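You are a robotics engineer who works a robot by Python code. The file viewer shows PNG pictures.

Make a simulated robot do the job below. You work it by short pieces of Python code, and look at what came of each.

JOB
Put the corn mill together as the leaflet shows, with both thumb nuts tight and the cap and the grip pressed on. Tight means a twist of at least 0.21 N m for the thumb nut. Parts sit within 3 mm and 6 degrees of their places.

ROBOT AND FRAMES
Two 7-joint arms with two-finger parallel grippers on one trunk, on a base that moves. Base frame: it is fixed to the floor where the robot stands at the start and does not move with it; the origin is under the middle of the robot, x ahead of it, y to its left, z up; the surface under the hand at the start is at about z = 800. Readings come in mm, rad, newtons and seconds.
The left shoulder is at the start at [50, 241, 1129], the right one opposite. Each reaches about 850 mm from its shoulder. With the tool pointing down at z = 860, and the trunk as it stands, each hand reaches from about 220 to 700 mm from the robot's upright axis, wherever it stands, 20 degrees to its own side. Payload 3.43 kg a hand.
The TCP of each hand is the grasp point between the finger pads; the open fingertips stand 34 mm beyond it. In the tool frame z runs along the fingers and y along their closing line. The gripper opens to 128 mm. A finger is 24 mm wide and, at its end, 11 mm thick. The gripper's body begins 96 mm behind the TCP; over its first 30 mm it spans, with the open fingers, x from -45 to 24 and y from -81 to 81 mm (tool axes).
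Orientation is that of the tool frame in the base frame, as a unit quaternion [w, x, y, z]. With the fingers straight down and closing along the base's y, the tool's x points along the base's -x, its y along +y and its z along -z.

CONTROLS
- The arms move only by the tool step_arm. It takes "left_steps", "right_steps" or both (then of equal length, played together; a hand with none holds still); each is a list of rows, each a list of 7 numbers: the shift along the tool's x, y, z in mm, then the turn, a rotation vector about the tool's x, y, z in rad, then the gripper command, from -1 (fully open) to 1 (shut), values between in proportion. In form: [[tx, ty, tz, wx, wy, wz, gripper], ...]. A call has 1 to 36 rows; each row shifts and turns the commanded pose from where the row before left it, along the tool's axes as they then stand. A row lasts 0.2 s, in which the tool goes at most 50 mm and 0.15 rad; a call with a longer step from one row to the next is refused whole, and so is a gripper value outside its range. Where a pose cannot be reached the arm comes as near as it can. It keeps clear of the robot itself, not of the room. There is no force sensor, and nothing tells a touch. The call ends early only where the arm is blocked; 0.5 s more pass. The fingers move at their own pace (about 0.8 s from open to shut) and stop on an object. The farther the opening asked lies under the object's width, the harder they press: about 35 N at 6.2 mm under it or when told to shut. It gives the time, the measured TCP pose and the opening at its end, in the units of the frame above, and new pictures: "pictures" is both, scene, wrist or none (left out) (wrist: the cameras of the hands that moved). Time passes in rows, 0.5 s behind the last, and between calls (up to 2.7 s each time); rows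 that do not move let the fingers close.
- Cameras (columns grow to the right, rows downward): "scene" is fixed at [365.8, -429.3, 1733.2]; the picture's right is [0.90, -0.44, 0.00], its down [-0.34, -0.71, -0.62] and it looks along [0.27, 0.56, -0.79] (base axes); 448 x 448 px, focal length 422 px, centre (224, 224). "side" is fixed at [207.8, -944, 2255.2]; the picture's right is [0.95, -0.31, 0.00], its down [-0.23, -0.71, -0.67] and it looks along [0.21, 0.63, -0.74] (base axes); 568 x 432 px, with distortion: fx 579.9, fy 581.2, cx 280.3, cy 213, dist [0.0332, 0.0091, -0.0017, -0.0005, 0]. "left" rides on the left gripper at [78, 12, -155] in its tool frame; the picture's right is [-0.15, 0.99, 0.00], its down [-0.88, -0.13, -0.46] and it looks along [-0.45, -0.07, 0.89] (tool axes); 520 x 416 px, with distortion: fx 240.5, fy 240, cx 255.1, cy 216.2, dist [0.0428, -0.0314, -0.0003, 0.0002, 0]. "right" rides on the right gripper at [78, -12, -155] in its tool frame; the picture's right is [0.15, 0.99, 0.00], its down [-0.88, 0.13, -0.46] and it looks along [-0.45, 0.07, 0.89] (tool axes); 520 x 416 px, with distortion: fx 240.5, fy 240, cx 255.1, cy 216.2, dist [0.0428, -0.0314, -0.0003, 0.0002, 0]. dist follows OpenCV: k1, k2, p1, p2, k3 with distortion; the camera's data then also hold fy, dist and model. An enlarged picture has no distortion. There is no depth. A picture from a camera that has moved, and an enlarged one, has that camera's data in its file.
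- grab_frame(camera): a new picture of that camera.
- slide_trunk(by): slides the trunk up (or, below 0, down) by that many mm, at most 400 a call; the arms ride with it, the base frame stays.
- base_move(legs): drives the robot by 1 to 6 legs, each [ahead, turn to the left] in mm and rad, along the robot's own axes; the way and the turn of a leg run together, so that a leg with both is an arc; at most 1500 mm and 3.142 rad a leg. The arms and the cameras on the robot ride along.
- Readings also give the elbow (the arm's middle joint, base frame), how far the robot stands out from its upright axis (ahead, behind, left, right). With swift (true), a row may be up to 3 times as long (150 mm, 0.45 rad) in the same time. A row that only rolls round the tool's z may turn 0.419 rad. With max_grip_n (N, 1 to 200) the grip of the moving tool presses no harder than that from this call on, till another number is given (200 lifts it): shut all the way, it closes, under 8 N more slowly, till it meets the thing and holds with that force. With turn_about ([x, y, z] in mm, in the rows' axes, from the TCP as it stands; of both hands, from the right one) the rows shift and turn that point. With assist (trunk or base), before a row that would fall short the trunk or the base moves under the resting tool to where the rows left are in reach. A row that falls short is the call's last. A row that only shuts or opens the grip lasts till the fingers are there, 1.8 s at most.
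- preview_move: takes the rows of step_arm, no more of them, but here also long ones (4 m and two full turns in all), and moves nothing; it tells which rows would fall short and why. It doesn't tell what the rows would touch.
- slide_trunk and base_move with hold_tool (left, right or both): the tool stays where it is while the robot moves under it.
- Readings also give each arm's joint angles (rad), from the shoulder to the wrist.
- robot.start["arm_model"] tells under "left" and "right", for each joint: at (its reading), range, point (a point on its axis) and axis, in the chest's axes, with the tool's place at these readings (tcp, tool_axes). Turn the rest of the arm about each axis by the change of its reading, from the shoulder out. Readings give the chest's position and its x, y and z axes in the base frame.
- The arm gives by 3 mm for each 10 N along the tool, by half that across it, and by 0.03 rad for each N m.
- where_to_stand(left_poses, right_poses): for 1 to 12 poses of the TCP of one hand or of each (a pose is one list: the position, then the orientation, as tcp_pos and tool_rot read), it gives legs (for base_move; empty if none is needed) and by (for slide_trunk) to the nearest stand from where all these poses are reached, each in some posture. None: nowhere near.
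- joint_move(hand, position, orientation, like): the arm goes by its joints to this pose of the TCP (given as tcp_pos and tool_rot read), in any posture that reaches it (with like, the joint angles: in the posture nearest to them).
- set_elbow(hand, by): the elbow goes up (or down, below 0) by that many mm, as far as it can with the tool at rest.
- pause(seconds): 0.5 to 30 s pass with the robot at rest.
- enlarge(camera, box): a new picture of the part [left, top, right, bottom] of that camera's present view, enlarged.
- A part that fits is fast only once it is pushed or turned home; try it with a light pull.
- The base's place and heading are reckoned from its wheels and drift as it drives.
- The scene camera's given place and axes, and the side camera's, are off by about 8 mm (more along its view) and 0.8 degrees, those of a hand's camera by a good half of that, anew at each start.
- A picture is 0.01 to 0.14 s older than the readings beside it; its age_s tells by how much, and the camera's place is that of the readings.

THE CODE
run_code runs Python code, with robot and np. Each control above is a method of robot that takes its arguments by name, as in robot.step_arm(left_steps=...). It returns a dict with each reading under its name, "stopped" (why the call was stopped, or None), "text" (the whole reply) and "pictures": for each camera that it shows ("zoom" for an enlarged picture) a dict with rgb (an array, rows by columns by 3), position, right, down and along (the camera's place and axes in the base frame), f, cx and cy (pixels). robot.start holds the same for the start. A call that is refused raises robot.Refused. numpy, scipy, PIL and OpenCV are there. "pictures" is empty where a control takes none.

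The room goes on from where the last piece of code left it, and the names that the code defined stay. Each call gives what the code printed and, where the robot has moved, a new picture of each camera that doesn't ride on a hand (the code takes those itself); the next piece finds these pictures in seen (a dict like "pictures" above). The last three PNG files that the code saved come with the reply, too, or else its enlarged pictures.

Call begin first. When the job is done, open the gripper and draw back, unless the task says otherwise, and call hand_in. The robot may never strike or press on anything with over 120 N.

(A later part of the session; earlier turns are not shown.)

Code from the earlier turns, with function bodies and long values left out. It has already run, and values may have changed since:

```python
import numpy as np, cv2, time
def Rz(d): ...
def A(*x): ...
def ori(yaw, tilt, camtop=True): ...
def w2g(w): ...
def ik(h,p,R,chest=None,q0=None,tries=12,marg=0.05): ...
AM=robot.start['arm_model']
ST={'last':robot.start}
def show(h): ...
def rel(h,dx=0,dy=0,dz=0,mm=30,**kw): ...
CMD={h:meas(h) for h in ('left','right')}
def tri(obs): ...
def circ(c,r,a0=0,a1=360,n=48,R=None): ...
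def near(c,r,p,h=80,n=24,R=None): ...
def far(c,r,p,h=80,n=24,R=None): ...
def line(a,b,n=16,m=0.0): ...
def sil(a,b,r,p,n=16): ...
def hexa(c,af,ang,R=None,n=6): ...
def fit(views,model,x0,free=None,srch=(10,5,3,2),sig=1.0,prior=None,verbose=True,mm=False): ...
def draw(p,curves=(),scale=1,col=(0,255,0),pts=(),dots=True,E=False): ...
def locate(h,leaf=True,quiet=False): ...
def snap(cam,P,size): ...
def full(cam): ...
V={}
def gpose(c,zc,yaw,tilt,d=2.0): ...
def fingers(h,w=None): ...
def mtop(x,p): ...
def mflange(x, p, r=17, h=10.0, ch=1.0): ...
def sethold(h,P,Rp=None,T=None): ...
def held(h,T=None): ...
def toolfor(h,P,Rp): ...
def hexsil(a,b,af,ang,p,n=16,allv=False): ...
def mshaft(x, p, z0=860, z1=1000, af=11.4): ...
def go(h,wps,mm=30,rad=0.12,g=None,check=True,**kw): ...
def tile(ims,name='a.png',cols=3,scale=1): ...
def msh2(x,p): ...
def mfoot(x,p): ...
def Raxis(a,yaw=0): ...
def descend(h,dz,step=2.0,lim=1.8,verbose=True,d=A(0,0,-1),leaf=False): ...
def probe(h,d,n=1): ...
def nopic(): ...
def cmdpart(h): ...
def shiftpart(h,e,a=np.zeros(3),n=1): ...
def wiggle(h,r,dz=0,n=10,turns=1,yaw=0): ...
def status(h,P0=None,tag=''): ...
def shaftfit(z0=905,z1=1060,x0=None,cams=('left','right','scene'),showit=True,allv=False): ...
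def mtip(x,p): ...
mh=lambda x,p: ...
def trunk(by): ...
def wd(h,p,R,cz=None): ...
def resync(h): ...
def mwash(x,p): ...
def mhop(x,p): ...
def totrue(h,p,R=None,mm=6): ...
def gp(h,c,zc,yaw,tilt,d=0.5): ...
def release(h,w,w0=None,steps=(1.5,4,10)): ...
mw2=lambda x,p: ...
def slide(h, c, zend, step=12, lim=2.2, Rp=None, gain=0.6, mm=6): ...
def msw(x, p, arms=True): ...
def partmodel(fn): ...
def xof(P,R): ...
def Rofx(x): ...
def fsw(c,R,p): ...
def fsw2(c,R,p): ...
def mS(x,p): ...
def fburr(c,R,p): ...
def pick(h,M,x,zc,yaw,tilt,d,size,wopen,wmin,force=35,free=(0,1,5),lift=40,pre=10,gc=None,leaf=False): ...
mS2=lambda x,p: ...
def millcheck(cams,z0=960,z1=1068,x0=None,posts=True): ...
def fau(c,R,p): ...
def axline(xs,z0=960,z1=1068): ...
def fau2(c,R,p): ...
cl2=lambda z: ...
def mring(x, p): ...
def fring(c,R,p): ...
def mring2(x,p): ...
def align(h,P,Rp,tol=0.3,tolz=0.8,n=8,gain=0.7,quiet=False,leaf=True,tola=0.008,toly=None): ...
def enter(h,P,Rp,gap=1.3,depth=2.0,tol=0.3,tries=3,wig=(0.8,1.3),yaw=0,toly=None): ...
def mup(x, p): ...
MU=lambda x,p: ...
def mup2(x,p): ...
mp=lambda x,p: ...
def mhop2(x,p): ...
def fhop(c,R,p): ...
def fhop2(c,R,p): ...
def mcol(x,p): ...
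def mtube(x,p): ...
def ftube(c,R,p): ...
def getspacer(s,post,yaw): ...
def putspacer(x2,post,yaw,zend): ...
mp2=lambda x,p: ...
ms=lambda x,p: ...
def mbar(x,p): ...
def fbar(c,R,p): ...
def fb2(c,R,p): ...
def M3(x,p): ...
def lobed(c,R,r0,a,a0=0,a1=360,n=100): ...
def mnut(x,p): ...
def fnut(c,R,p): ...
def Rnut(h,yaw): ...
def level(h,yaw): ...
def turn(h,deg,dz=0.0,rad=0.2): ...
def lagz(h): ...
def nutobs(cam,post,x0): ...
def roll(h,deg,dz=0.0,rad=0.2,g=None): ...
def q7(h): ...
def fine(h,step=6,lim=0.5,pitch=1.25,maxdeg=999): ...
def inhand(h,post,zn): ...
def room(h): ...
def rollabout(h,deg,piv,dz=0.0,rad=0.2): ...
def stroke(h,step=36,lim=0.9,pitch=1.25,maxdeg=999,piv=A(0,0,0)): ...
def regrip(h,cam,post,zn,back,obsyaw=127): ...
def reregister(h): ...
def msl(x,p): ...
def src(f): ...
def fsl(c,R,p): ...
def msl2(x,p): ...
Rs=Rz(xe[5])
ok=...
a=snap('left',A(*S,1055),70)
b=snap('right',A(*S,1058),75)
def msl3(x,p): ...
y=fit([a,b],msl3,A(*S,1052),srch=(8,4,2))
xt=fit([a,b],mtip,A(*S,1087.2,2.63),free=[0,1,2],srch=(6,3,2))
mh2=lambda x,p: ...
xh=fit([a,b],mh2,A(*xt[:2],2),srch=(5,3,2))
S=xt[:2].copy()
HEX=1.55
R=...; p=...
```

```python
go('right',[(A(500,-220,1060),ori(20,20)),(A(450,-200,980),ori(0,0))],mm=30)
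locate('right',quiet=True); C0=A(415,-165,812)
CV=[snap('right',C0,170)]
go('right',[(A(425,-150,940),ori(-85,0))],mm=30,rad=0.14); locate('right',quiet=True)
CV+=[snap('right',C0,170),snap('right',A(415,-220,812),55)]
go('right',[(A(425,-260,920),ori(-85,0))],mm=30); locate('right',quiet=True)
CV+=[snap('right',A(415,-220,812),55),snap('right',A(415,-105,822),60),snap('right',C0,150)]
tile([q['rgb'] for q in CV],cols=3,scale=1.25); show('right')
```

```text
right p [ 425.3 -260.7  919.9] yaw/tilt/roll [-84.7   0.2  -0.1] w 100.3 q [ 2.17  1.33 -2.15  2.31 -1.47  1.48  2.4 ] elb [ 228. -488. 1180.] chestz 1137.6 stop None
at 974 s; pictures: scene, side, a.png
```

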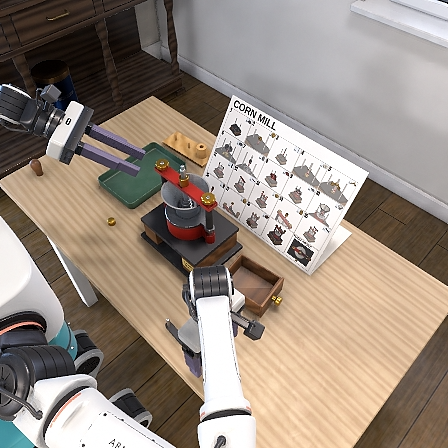

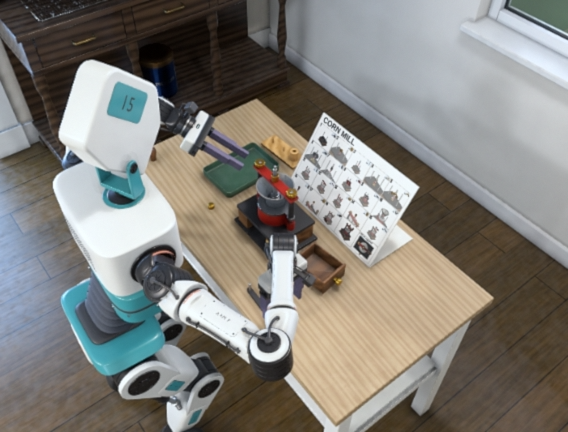

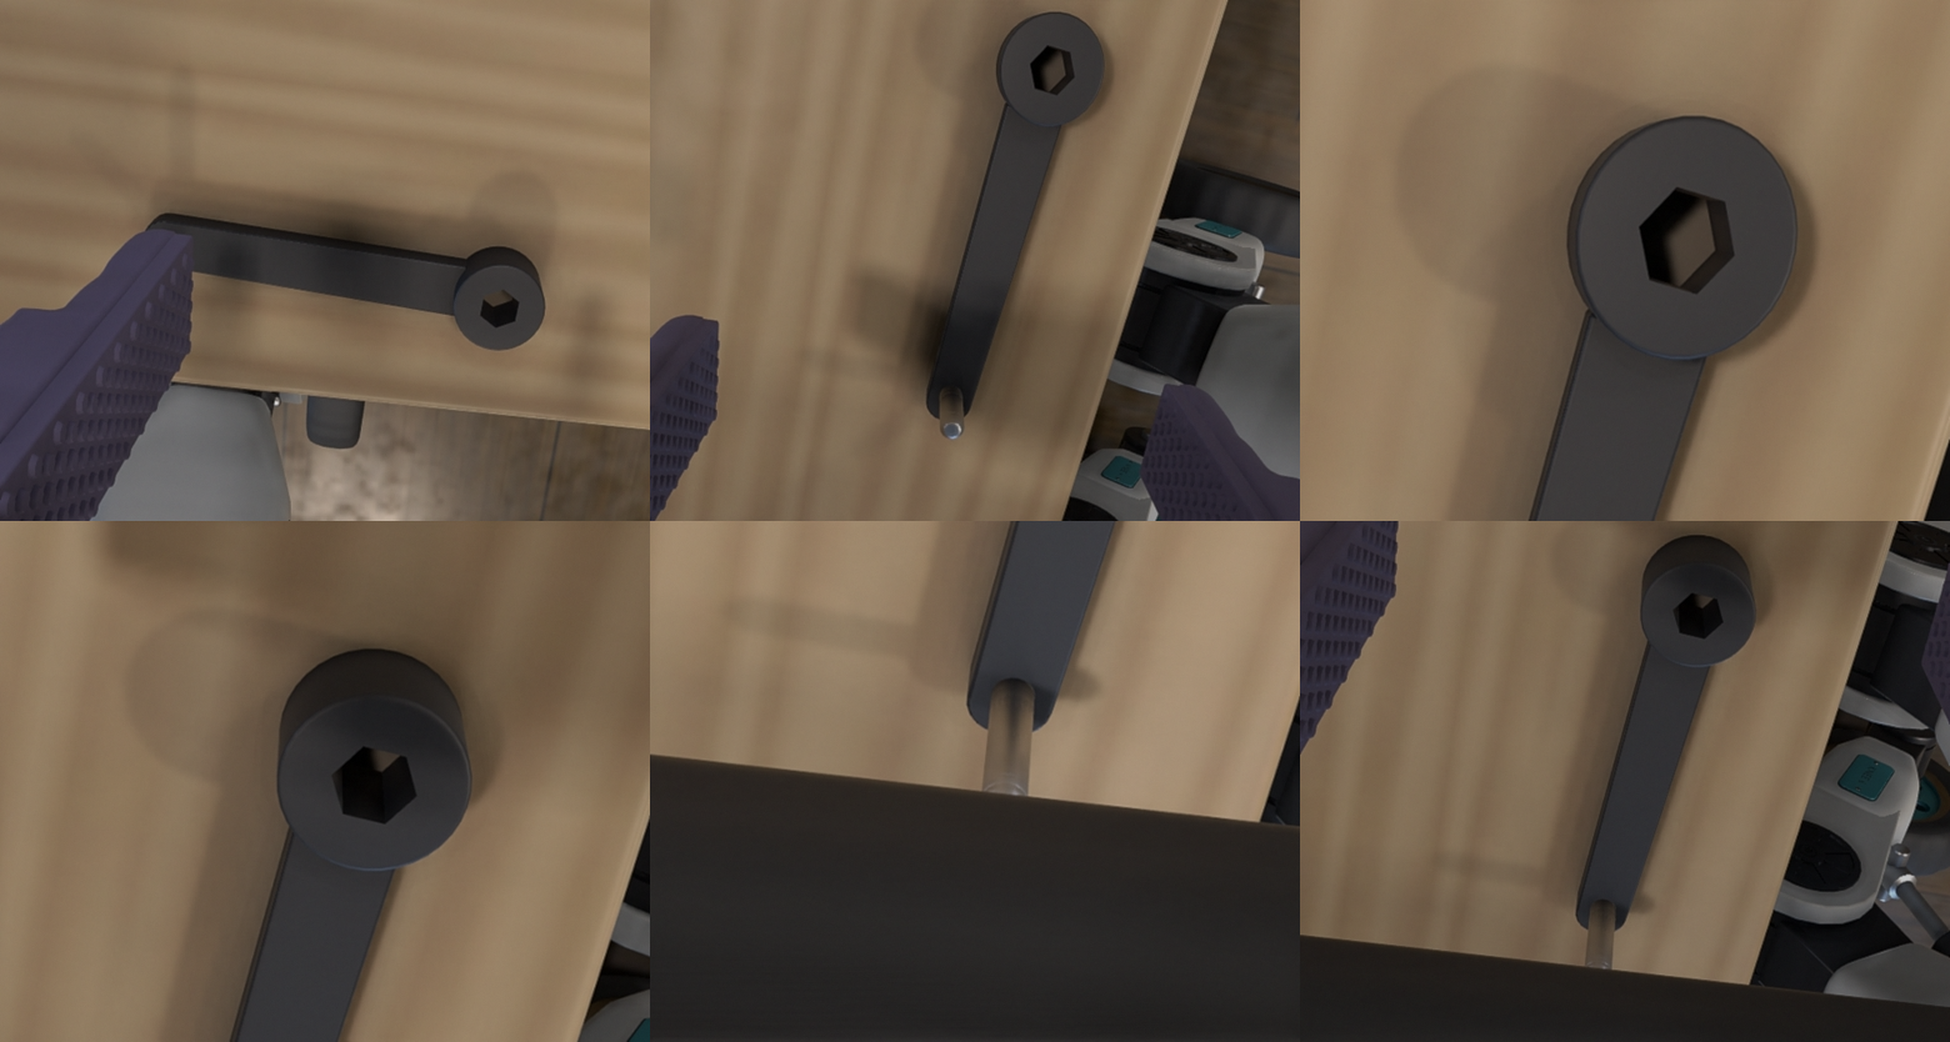

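```python
print(tri([(CV[0],399.2,246.4),(CV[2],308.8,192),(CV[3],299.2,211.2)]))
print(tri([(CV[4],289,142),(CV[1],241.6,318)]))
go('right',[(A(440,-200,960),ori(-40,0)),(A(500,-160,900),ori(0,0))],mm=25,rad=0.14); locate('right',quiet=True)
CV+=[snap('right',A(415,-165,812),140),full('right')]
go('left',[(A(460,70,980),ori(-90,55))],mm=25); locate('left',quiet=True)
CV+=[snap('left',A(415,-140,812),100),full('left')]
tile([q['rgb'] for q in CV[-4:]],cols=2,scale=1.6); show('right')
```

```text
(array([ 408.77, -223.75,  817.27]), array([0.44, 0.62, 0.21]))
(array([ 411.78, -116.47,  810.77]), array([0.4, 0.4]))
right p [ 501.2 -159.6  900.7] yaw/tilt/roll [0.  0.4 0.1] w 100.3 q [ 1.95  0.85 -2.02  2.05 -1.41  1.32  1.11] elb [ 355. -409. 1208.] chestz 1134.3 stop None
at 980 s; pictures: scene, side, a.png
```

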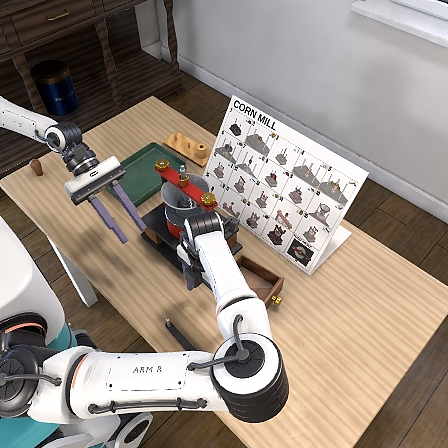

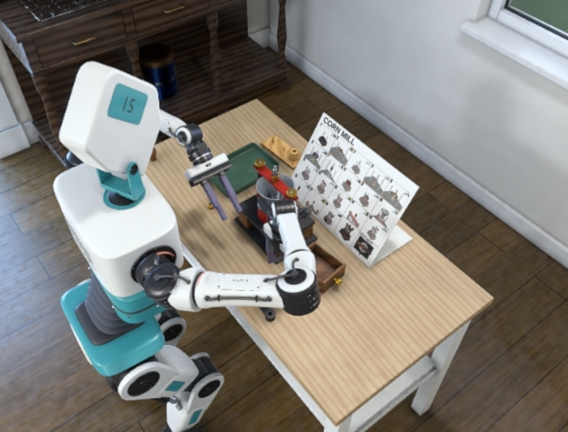

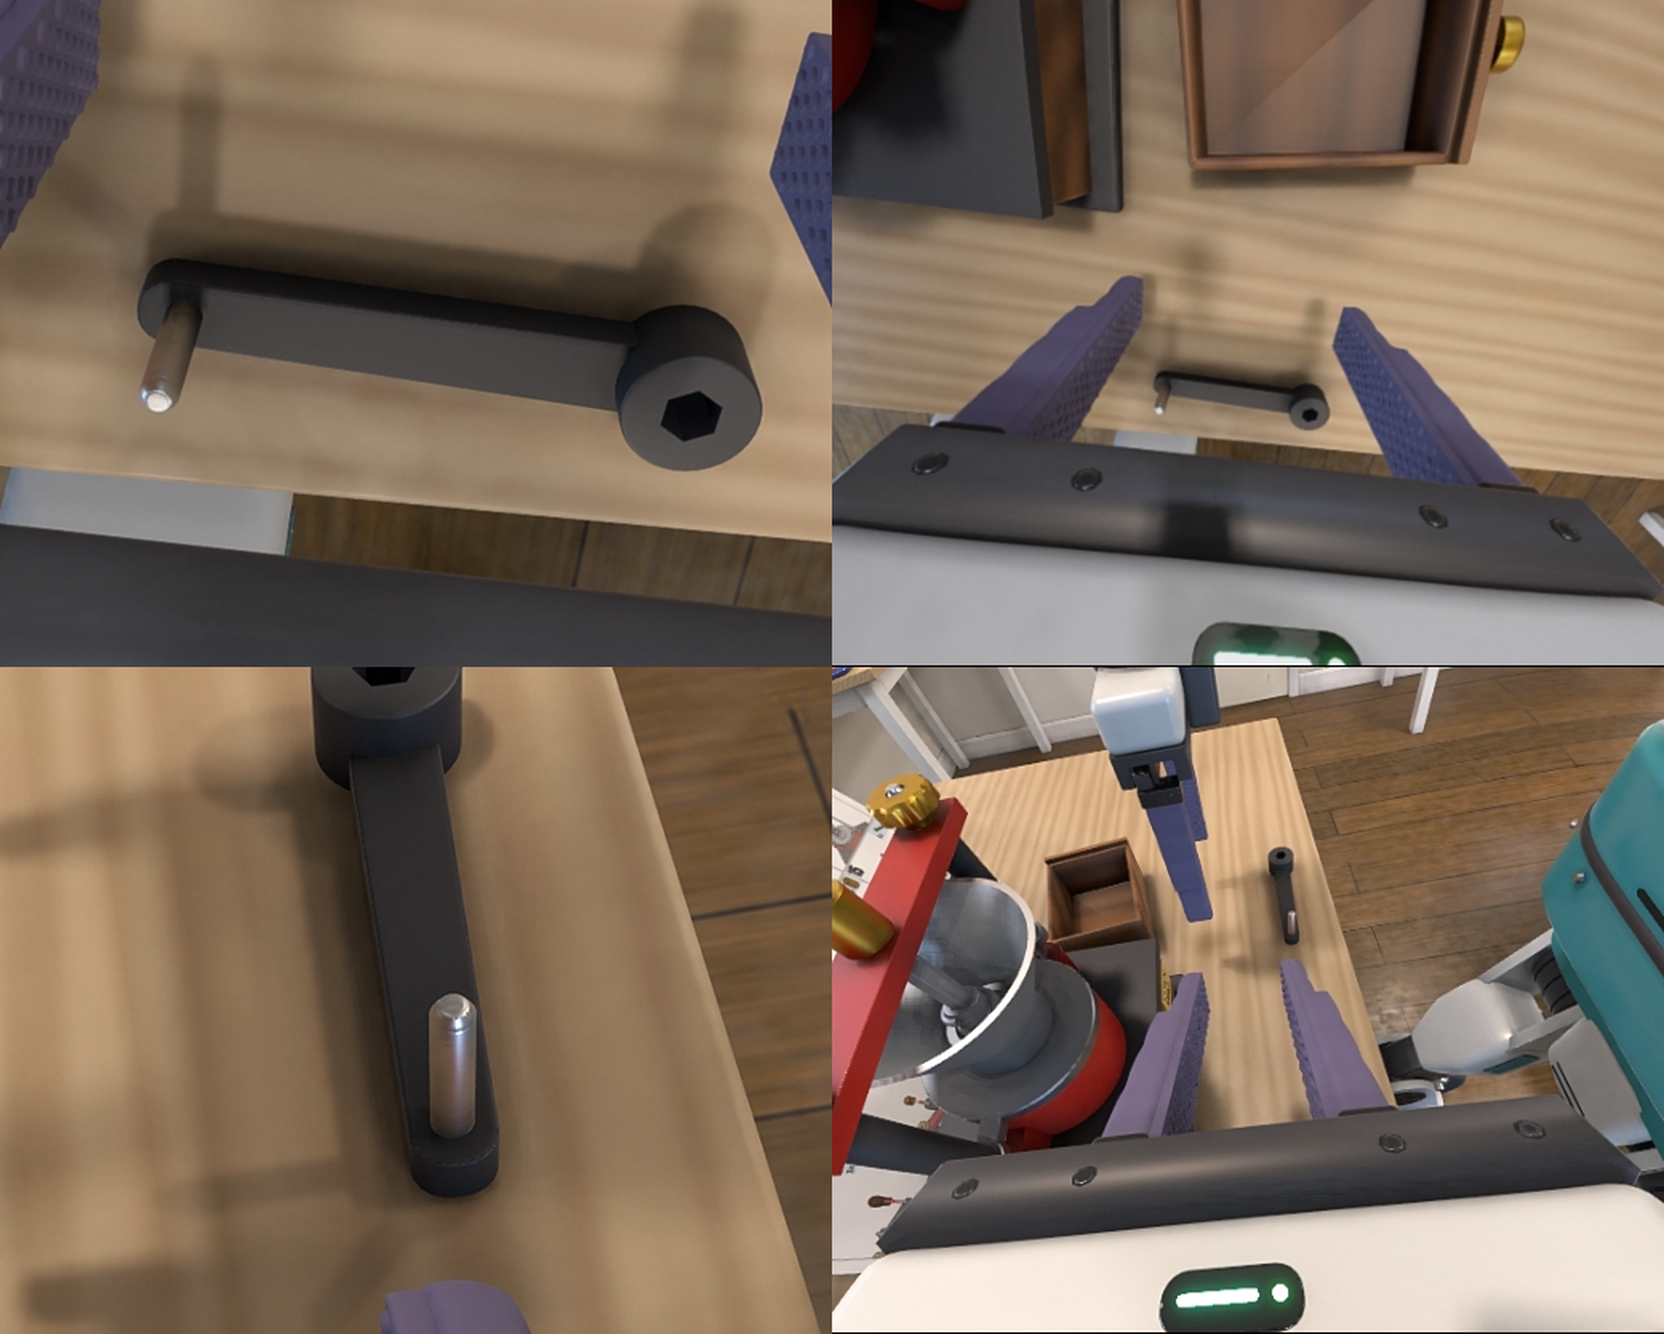

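```python
print(tri([(CV[6],157/1.6,401/1.6),(CV[1],241.6,344),(CV[8],453/1.6,(1006-666)/1.6)]))
print(tri([(CV[6],691/1.6,415/1.6),(CV[0],399.2,246.4),(CV[2],308.8,192),(CV[3],299.2,211.2)]))
def fcr(c,R,p,D,parts='hxbp'):
    rh,hh,w,t,L,rp,hp,af=D; ex,ey,ez=R.T; b=c-ez*hh; o=[]
    d=R.T@(p['position']-c); a=np.degrees(np.arctan2(d[1],d[0]))
    if 'h' in parts:
        o+=[circ(c-ez*0.2,rh-0.2,25,335,40,R)]
    if 'x' in parts: o+=hexa(c,af,30,R)
    if 'b' in parts:
        for s in(1,-1):
            vis=s*d[1]>w/2
            z=0.2 if vis else t-0.2
            o+=[line(b+ex*45+ey*s*w/2+ez*z,b+ex*(L-15)+ey*s*w/2+ez*z,14)]
    if 'p' in parts:
        q=b+ex*L
        o+=[circ(q+ez*(t+hp),rp-1.4,n=12,R=R)]+sil(q+ez*(t+6),q+ez*(t+hp-4),rp,p,8)
    return o
def mcr(x,p): return fcr(x[:3],Rz(x[3]),p,x[4:],p.get('parts','hxbp'))
for i,s in {0:'hxb',1:'hxbp',2:'hx',3:'hx',5:'hxb',6:'hxbp',8:'bp'}.items(): CV[i]['parts']=s
vs=[CV[i] for i in (0,1,2,3,5,6,8)]
xc=fit(vs,mcr,A(408.8,-223.7,818,88.4,14.5,18,16,8,107,3.8,30,11.8),srch=(10,6,3,2))
tile([draw(q,mcr(xc,q)) for q in vs],cols=4)
```

```text
(array([ 411.83, -115.58,  838.19]), array([0.95, 0.43, 0.99]))
(array([ 408.97, -223.99,  818.75]), array([0.5 , 0.93, 0.41, 0.22]))
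fit [ 408.75 -224.24  819.16   87.92   15.16   17.93   17.06    8.73  108.58    3.98   27.81   11.63] med 0.43 inl 0.71
at 980 s; pictures: a.png
```

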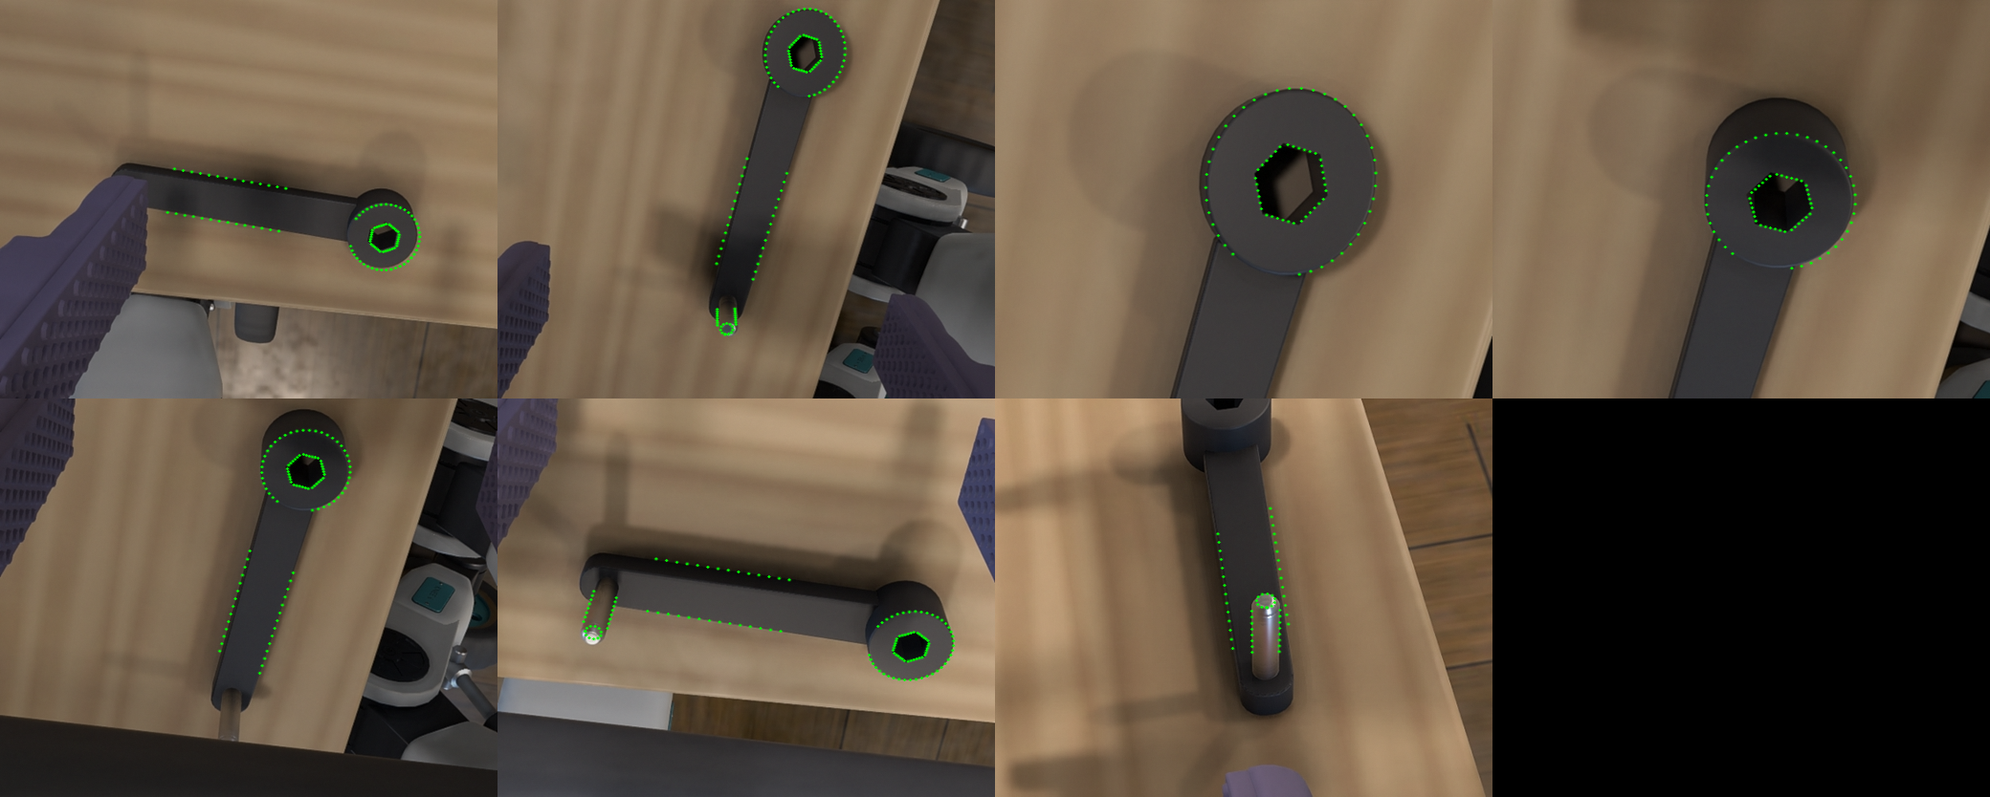

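```python
DCR=xc[4:].copy(); DCR[2]=16.6
MCr=partmodel(lambda c,R,p:fcr(c,R,p,DCR,'hx')+[line(c-R[:,2]*(DCR[1]-DCR[3]+0.2)+R[:,0]*58+s*R[:,1]*8.1,c-R[:,2]*(DCR[1]-DCR[3]+0.2)+R[:,0]*95+s*R[:,1]*7.9,12) for s in (1,-1)][:0])
x0=A(*xc[:3],0,0,xc[3]); gc=lambda x:x[:2]+36*A(np.cos(np.radians(xc[3])),np.sin(np.radians(xc[3])))
yw=xc[3]-180
p,R=gp('right',gc(x0),802.7,yw,0,12); print(p)
go('right',[(A(450,-180,920),ori(-45,0)),(p+A(0,0,50),R)],mm=25,rad=0.14,g=w2g(40)); show('right')
locate('right',quiet=True); a=snap('right',A(*gc(x0),810),130); x1=fit([a],MCr,x0,free=[0,1,5]); tile([draw(a,MCr(x1,a))],scale=1.5)
```

```text
[ 409.36 -188.24  836.7 ]
right p [ 407.5 -189.3  888.1] yaw/tilt/roll [-91.9   0.2  -0.2] w 39.9 q [ 2.06  1.09 -2.15  2.4  -1.53  1.31  2.84] elb [ 296. -457. 1198.] chestz 1134.7 stop None
fit [ 408.87 -224.01  819.16    0.      0.     88.86] med 0.22 inl 0.81
at 984 s; pictures: scene, side, a.png
```

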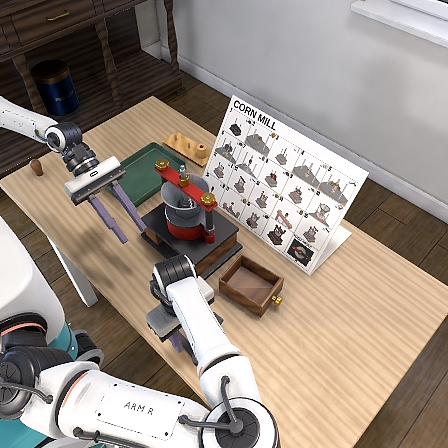

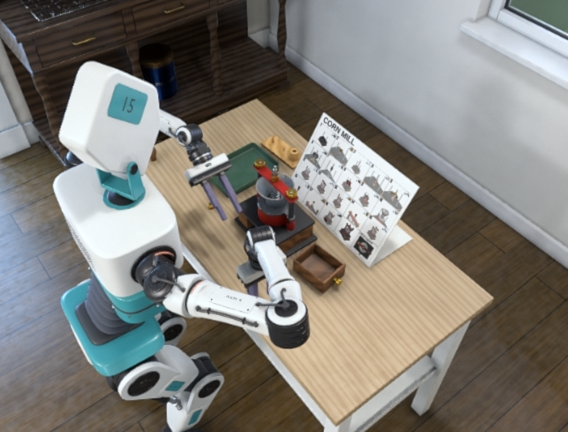

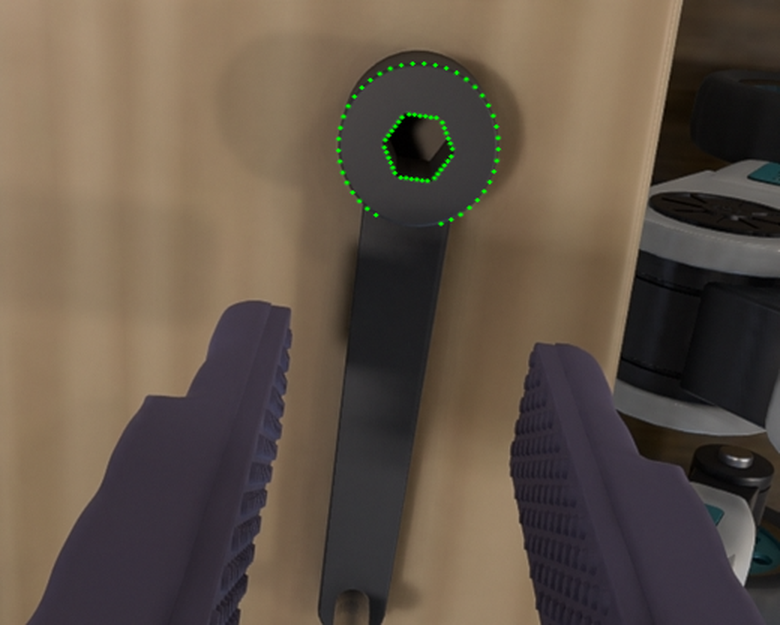

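```python
x2=pick('right',MCr,x0,802.7,yw,0,12,70,36,12,force=50,free=(0,1,5),lift=35,gc=gc)
locate('left',quiet=True); b=snap('left',x2[:3]+A(0,70,-5),110)
tile(ST['ims']+[draw(b,fcr(*held('right'),b,DCR))],cols=2,scale=1.3); show('right')
```

```text
fit [ 409.44 -222.99  819.16    0.      0.     88.85] med 0.28 inl 0.92
at grasp [ 0.28 -0.65  0.52]
fit [ 409.21 -223.78  819.16    0.      0.     88.57] med 0.40 inl 0.81
width 17.4
fit [ 409.37 -223.7   819.16    0.      0.     88.09] med 0.43 inl 0.79
fit [ 409.82 -223.16  853.36    0.07    0.01   87.87] med 0.31 inl 0.86
slip [-0.02 -0.13  0.    0.    0.   -0.27] hold [35.88 -0.74 18.3 ] w 17.1
right p [ 411.3 -186.4  871.3] yaw/tilt/roll [-92.4   0.3   0.1] w 17.1 q [ 1.95  1.08 -2.11  2.38 -1.59  1.31  2.87] elb [ 303. -455. 1185.] chestz 1135.5 stop None
at 988 s; pictures: scene, side, a.png
```

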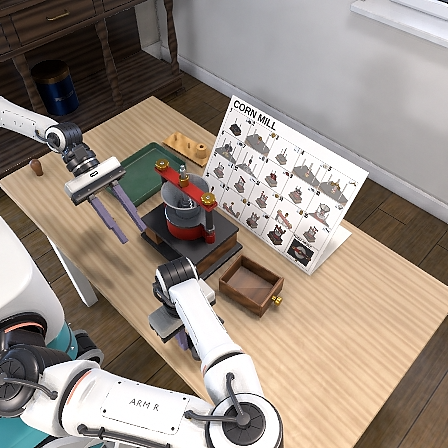

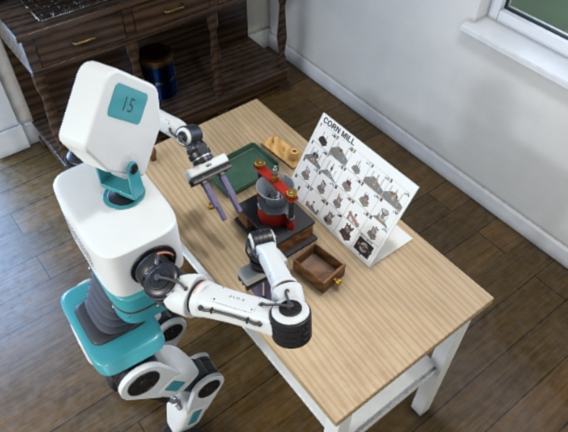

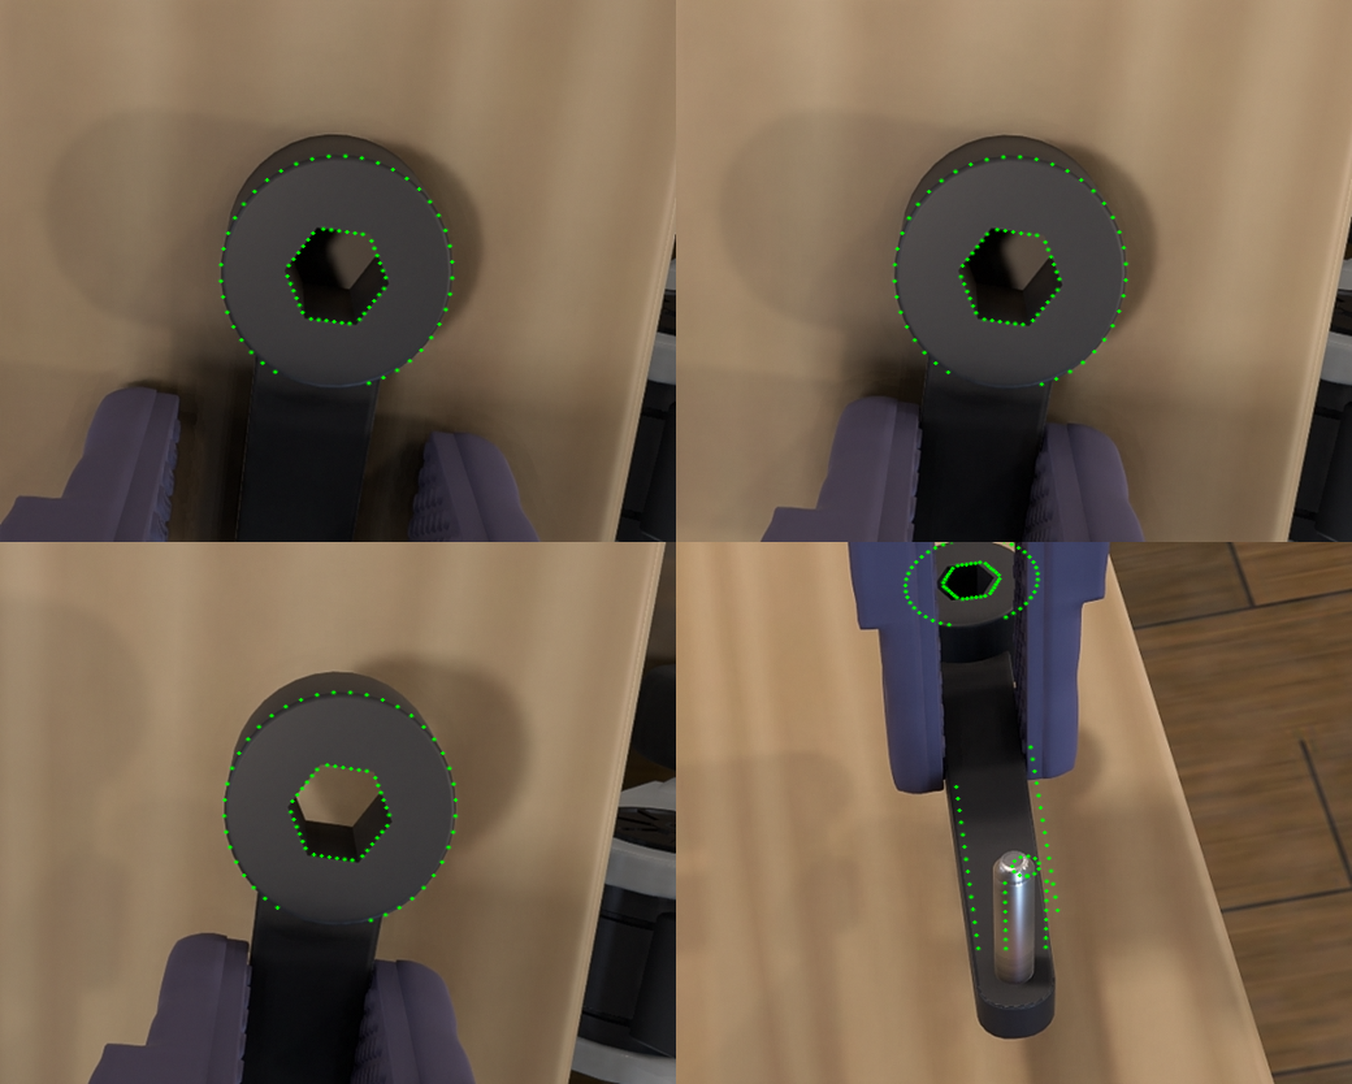

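```python
go('left',[(A(480,130,1050),ori(-60,62)),(A(505,115,1060),ori(-55,65))],mm=25)
go('right',[(A(440,-195,960),None),(A(470,-190,1050),ori(0,0)),(A(500,-140,1135),ori(85,0))],mm=25,rad=0.13)
Rc=Rz(HEX-90)
p,R=toolfor('right',A(*S,1087.2+18+12)+A(-25,-10,0),Rc); go('right',[(p,R)],mm=20); show('right')
locate('right');locate('left')
xe=xof(*held('right')); a=snap('right',xe[:3],70); b=snap('left',xe[:3]+A(0,-45,-5),130)
tile([draw(a,fcr(*held('right'),a,DCR,'hx')),draw(b,fcr(*held('right'),b,DCR)),full('right')['rgb'],full('left')['rgb']],cols=2,scale=1.5)
```

```text
right p [ 588.5   -9.4 1133.3] yaw/tilt/roll [90.8  0.7  0.2] w 17.1 q [ 2.09  0.24 -1.62  1.2  -1.11  1.81 -0.59] elb [ 416. -244. 1286.] chestz 1133.8 stop None
right leaf n 178 med 0.08 true-read [1.14 1.06 0.65] [0.05 0.01 0.05]
left leaf n 139 med 0.05 true-read [-0.33  0.75 -0.15] [-0.09 -0.05  0.04]
at 1000 s; pictures: scene, side, a.png
```

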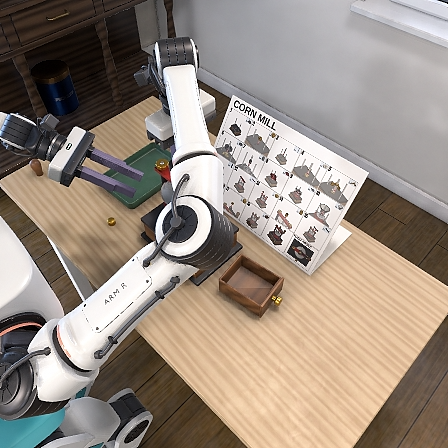

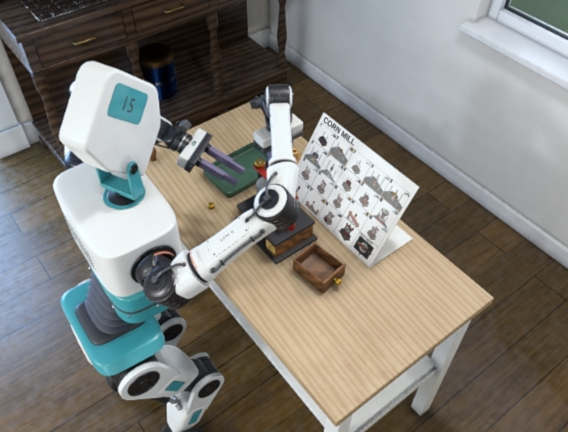

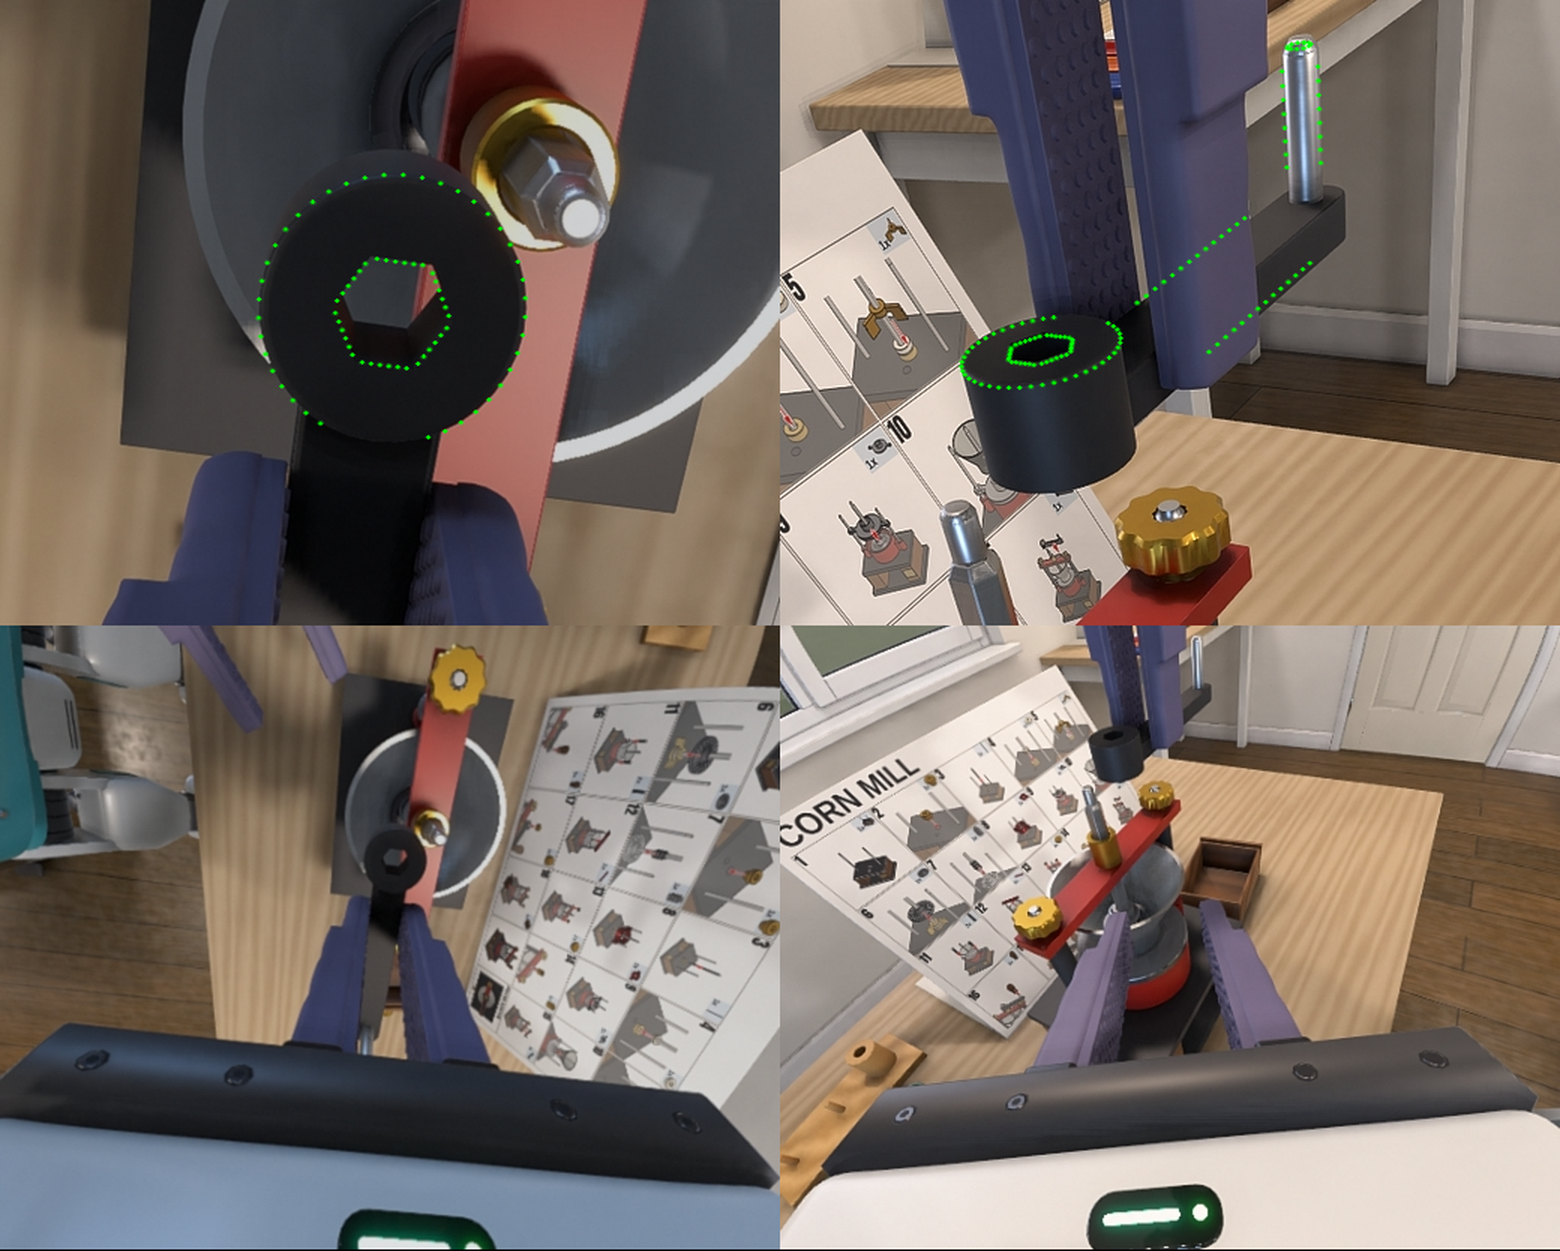

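```python
b1=snap('left',xe[:3]+A(0,0,-14),55); b2=snap('left',xe[:3]+A(0,-100,0),70)
def mcr2(x,p):
    c=x[:3];R=Rofx(x);ex,ey,ez=R.T;hh,ztp,L,rh=x[6:10]
    if p is a: return [circ(c,rh-0.2,30,100,12,R),circ(c,rh-0.2,260,330,12,R),circ(c-ez*(hh-0.3),rh,140,220,14,R)]+hexa(c,11.7,30,R)
    if p is b1: return [far(c-ez*0.2,rh-0.2,p,85,24,R)[:10],near(c-ez*(hh-0.3),rh,p,75,24,R),near(c-ez*0.2,rh-0.2,p,75,24,R)]+sil(c-ez*2,c-ez*(hh-2),rh,p,10)[:2]+hexa(c,11.7,30,R)
    q=c+ex*L
    return sil(q-ez*7,q+ez*(ztp-4),4.0,p,14)+[circ(q+ez*ztp,2.6,n=14,R=R),line(c+ex*85+ey*-8.0-ez*(hh-0.3),c+ex*105+ey*-8.0-ez*(hh-0.3),10)][:1]
y=fit([a,b1,b2],mcr2,A(*xe,19.5,20,108.6,15.0),srch=(10,5,3,2),prior=[0,0,0,1,1,0.3,0,0,2,0.5]); print(y[:6]-xe)
xt=fit([a,b1],mtip,A(*S,1087.2,2.63),free=[0,1,2],srch=(5,3,2))
tile([draw(q,mcr2(y,q)+(mtip(xt,q) if q is not b2 else [])) for q in (a,b1,b2)],cols=3,scale=1.25)
```

```text
fit [ 587.58   27.88 1116.57    0.44   -0.12  -88.79   20.21   19.71  108.68   14.96] med 0.20 inl 0.95
[ 0.02  0.22  0.57  0.1   0.01 -0.25]
fit [ 611.6    37.06 1086.93    2.63] med 0.33 inl 0.81
at 1000 s; pictures: a.png
```

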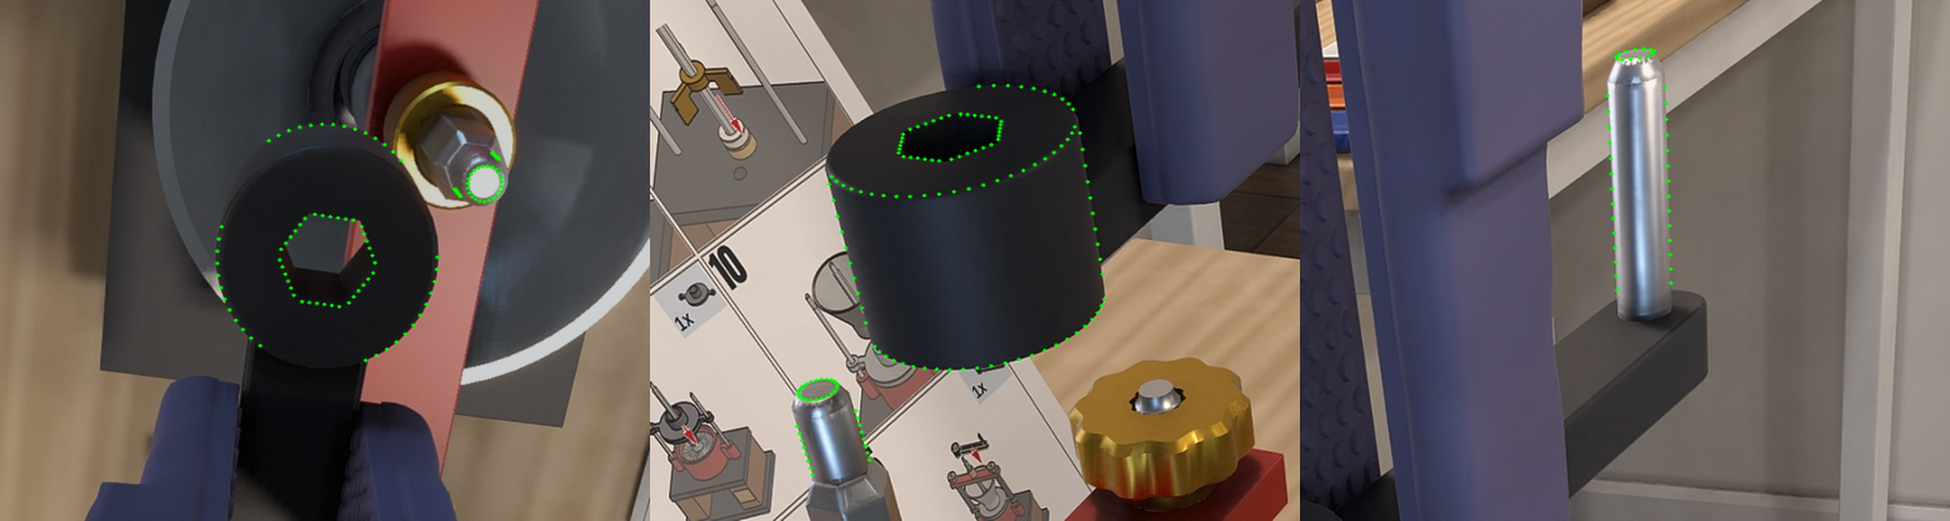

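```python
Rp=Rofx(y); sethold('right',y[:3]-Rp[:,2]*20.1,Rp); S2=(S+xt[:2])/2
p,R=toolfor('right',A(*S2,1094),Rc); totrue('right',p,R,mm=10)
align('right',A(*S2,1090),Rc,tol=0.5)
ok=slide('right',S2,1078,step=6,Rp=Rc)
align('right',A(*S2,1076.5),Rc,tol=0.3,toly=0.008)
ok=slide('right',S2,1068,step=3,Rp=Rc,lim=1.8)
locate('left',quiet=True); tile([snap('left',A(*S,1075),70)['rgb'],snap('right',A(*S,1085),60)['rgb']],cols=2)
```

```text
align [[0.8, -0.1, -5.4, -0.1], [-0.6, -0.2, -0.3, -0.1], [0.6, -0.3, 0.0, -0.2], [0.5, -0.1, 0.5, -0.1], [-0.4, 0.7, -0.2, -0.1], [-0.4, 0.2, -0.2, 0.4]] [0.17 0.05 0.39]
slide True [[0.2, 0.2, 1084.7, 0.5], [-0.0, 0.5, 1079.3, 1.0], [-0.4, -0.3, 1076.5, -0.5]]
align [[0.4, 0.3, 0.0, -0.1], [-0.0, 0.2, -0.1, -0.1]] [-0.21 -0.08 -0.08]
slide True [[0.1, -0.6, 1074.3, 0.7], [0.3, -0.6, 1071.6, 1.0], [-0.2, -0.1, 1068.3, 0.6]]
at 1009 s; pictures: scene, side, a.png
```

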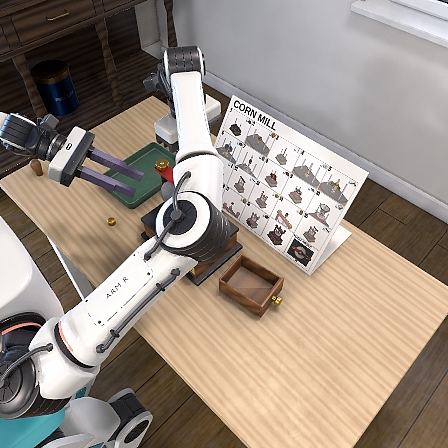

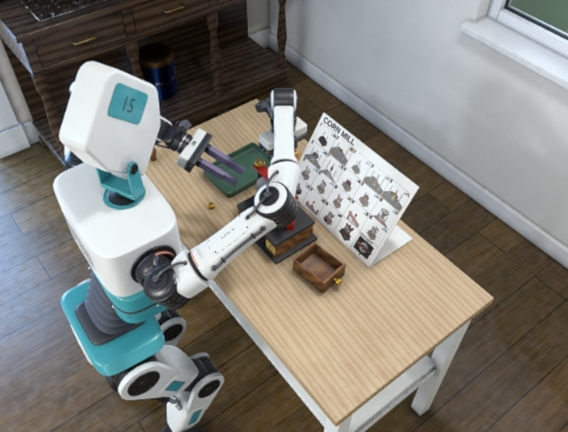

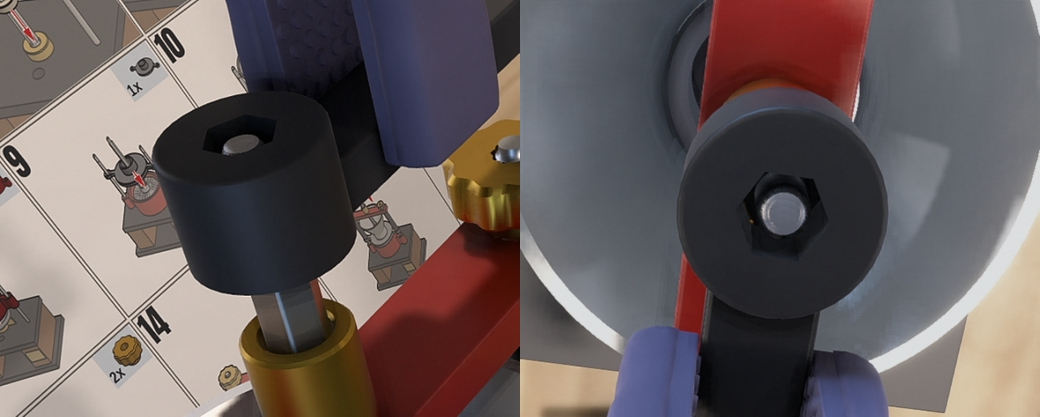

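```python
ok=slide('right',S2,1055,step=4.5,Rp=Rc,lim=1.8)
if ok: ok=slide('right',S2,1051.4,step=2,Rp=Rc,lim=1.3)
status('right')
locate('left',quiet=True); tile([snap('left',A(*S,1065),70)['rgb'],snap('right',A(*S,1075),60)['rgb']],cols=2)
```

```text
slide True [[0.6, 0.6, 1064.4, 0.6], [-0.1, 0.2, 1059.8, 0.5], [0.6, 1.0, 1054.7, -0.1]]
slide True [[0.2, 0.1, 1053.2, 0.5], [-0.1, 0.3, 1051.6, 0.8]]
 part [ 611.31   37.43 1051.64] true-cmd [1.2 1.1 1.4] rot [0.3 0.1 0.2] w 17.1
at 1012 s; pictures: scene, side, a.png
```

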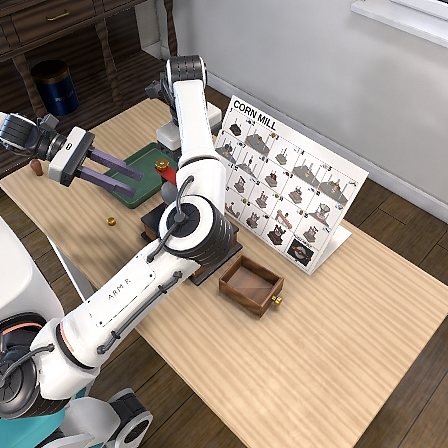

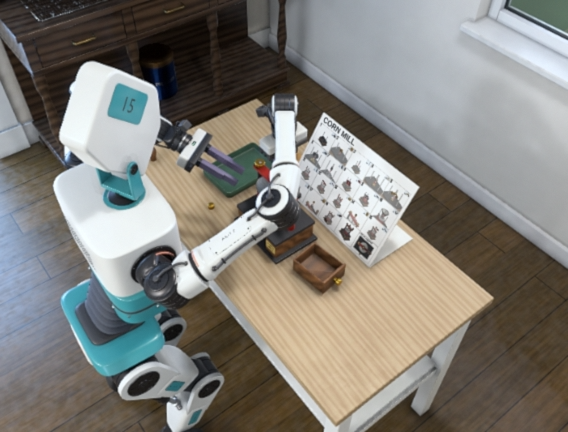

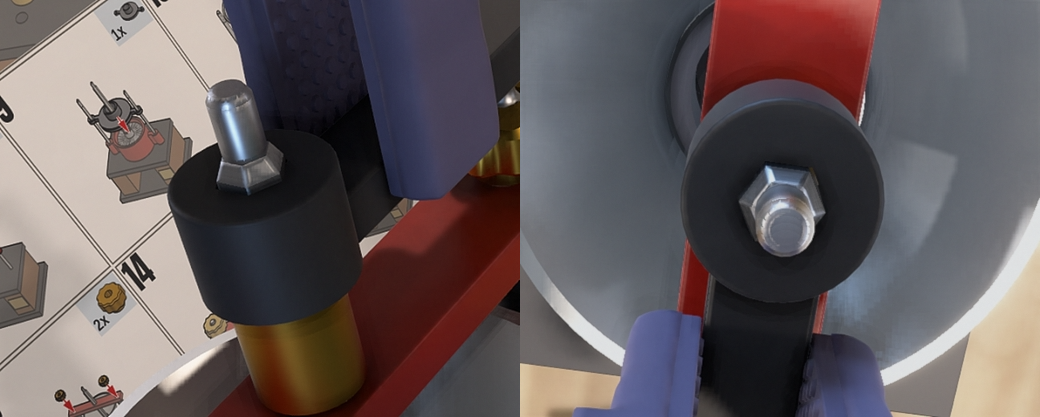

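```python
release('right',40); rel('right',dz=45,mm=12)
go('right',[(CMD['right'][0]+A(0,-60,15),None)],mm=15)
locate('right');locate('left',quiet=True)
x0=A(*S2,1071.8,0,0,HEX-90)
a=snap('right',x0[:3],70); b1=snap('left',x0[:3]+A(0,0,-8),55); b2=snap('left',x0[:3]+A(3,-108,5),70); a2=snap('right',x0[:3]+A(3,-108,5),60)
def mcr3(x,p):
    c=x[:3];R=Rofx(x);ex,ey,ez=R.T;hh,ztp,L,rh=20.1,19.7,x[6],14.96
    if p is a: return [circ(c,rh-0.2,30,330,40,R)]
    if p is b1: return [near(c-ez*(hh-0.3),rh,p,75,24,R),near(c-ez*0.2,rh-0.2,p,75,24,R)]+sil(c-ez*2,c-ez*(hh-2),rh,p,10)[:2]
    q=c+ex*L
    return sil(q-ez*7,q+ez*(ztp-4),4.0,p,14)+[circ(q+ez*ztp,2.6,n=14,R=R)]
vs=[a,b1,b2,a2]
y=fit(vs,mcr3,A(*x0,108.7),srch=(25,15,8,4,2))
tile([draw(q,mcr3(y,q)) for q in vs],cols=2,scale=1.25)
```

```text
right leaf n 177 med 0.08 true-read [0.73 0.16 1.02] [0.12 0.01 0.04]
fit [ 611.44   36.57 1071.79    2.33    0.24  -88.59  107.77] med 0.29 inl 0.79
at 1017 s; pictures: scene, side, a.png
```

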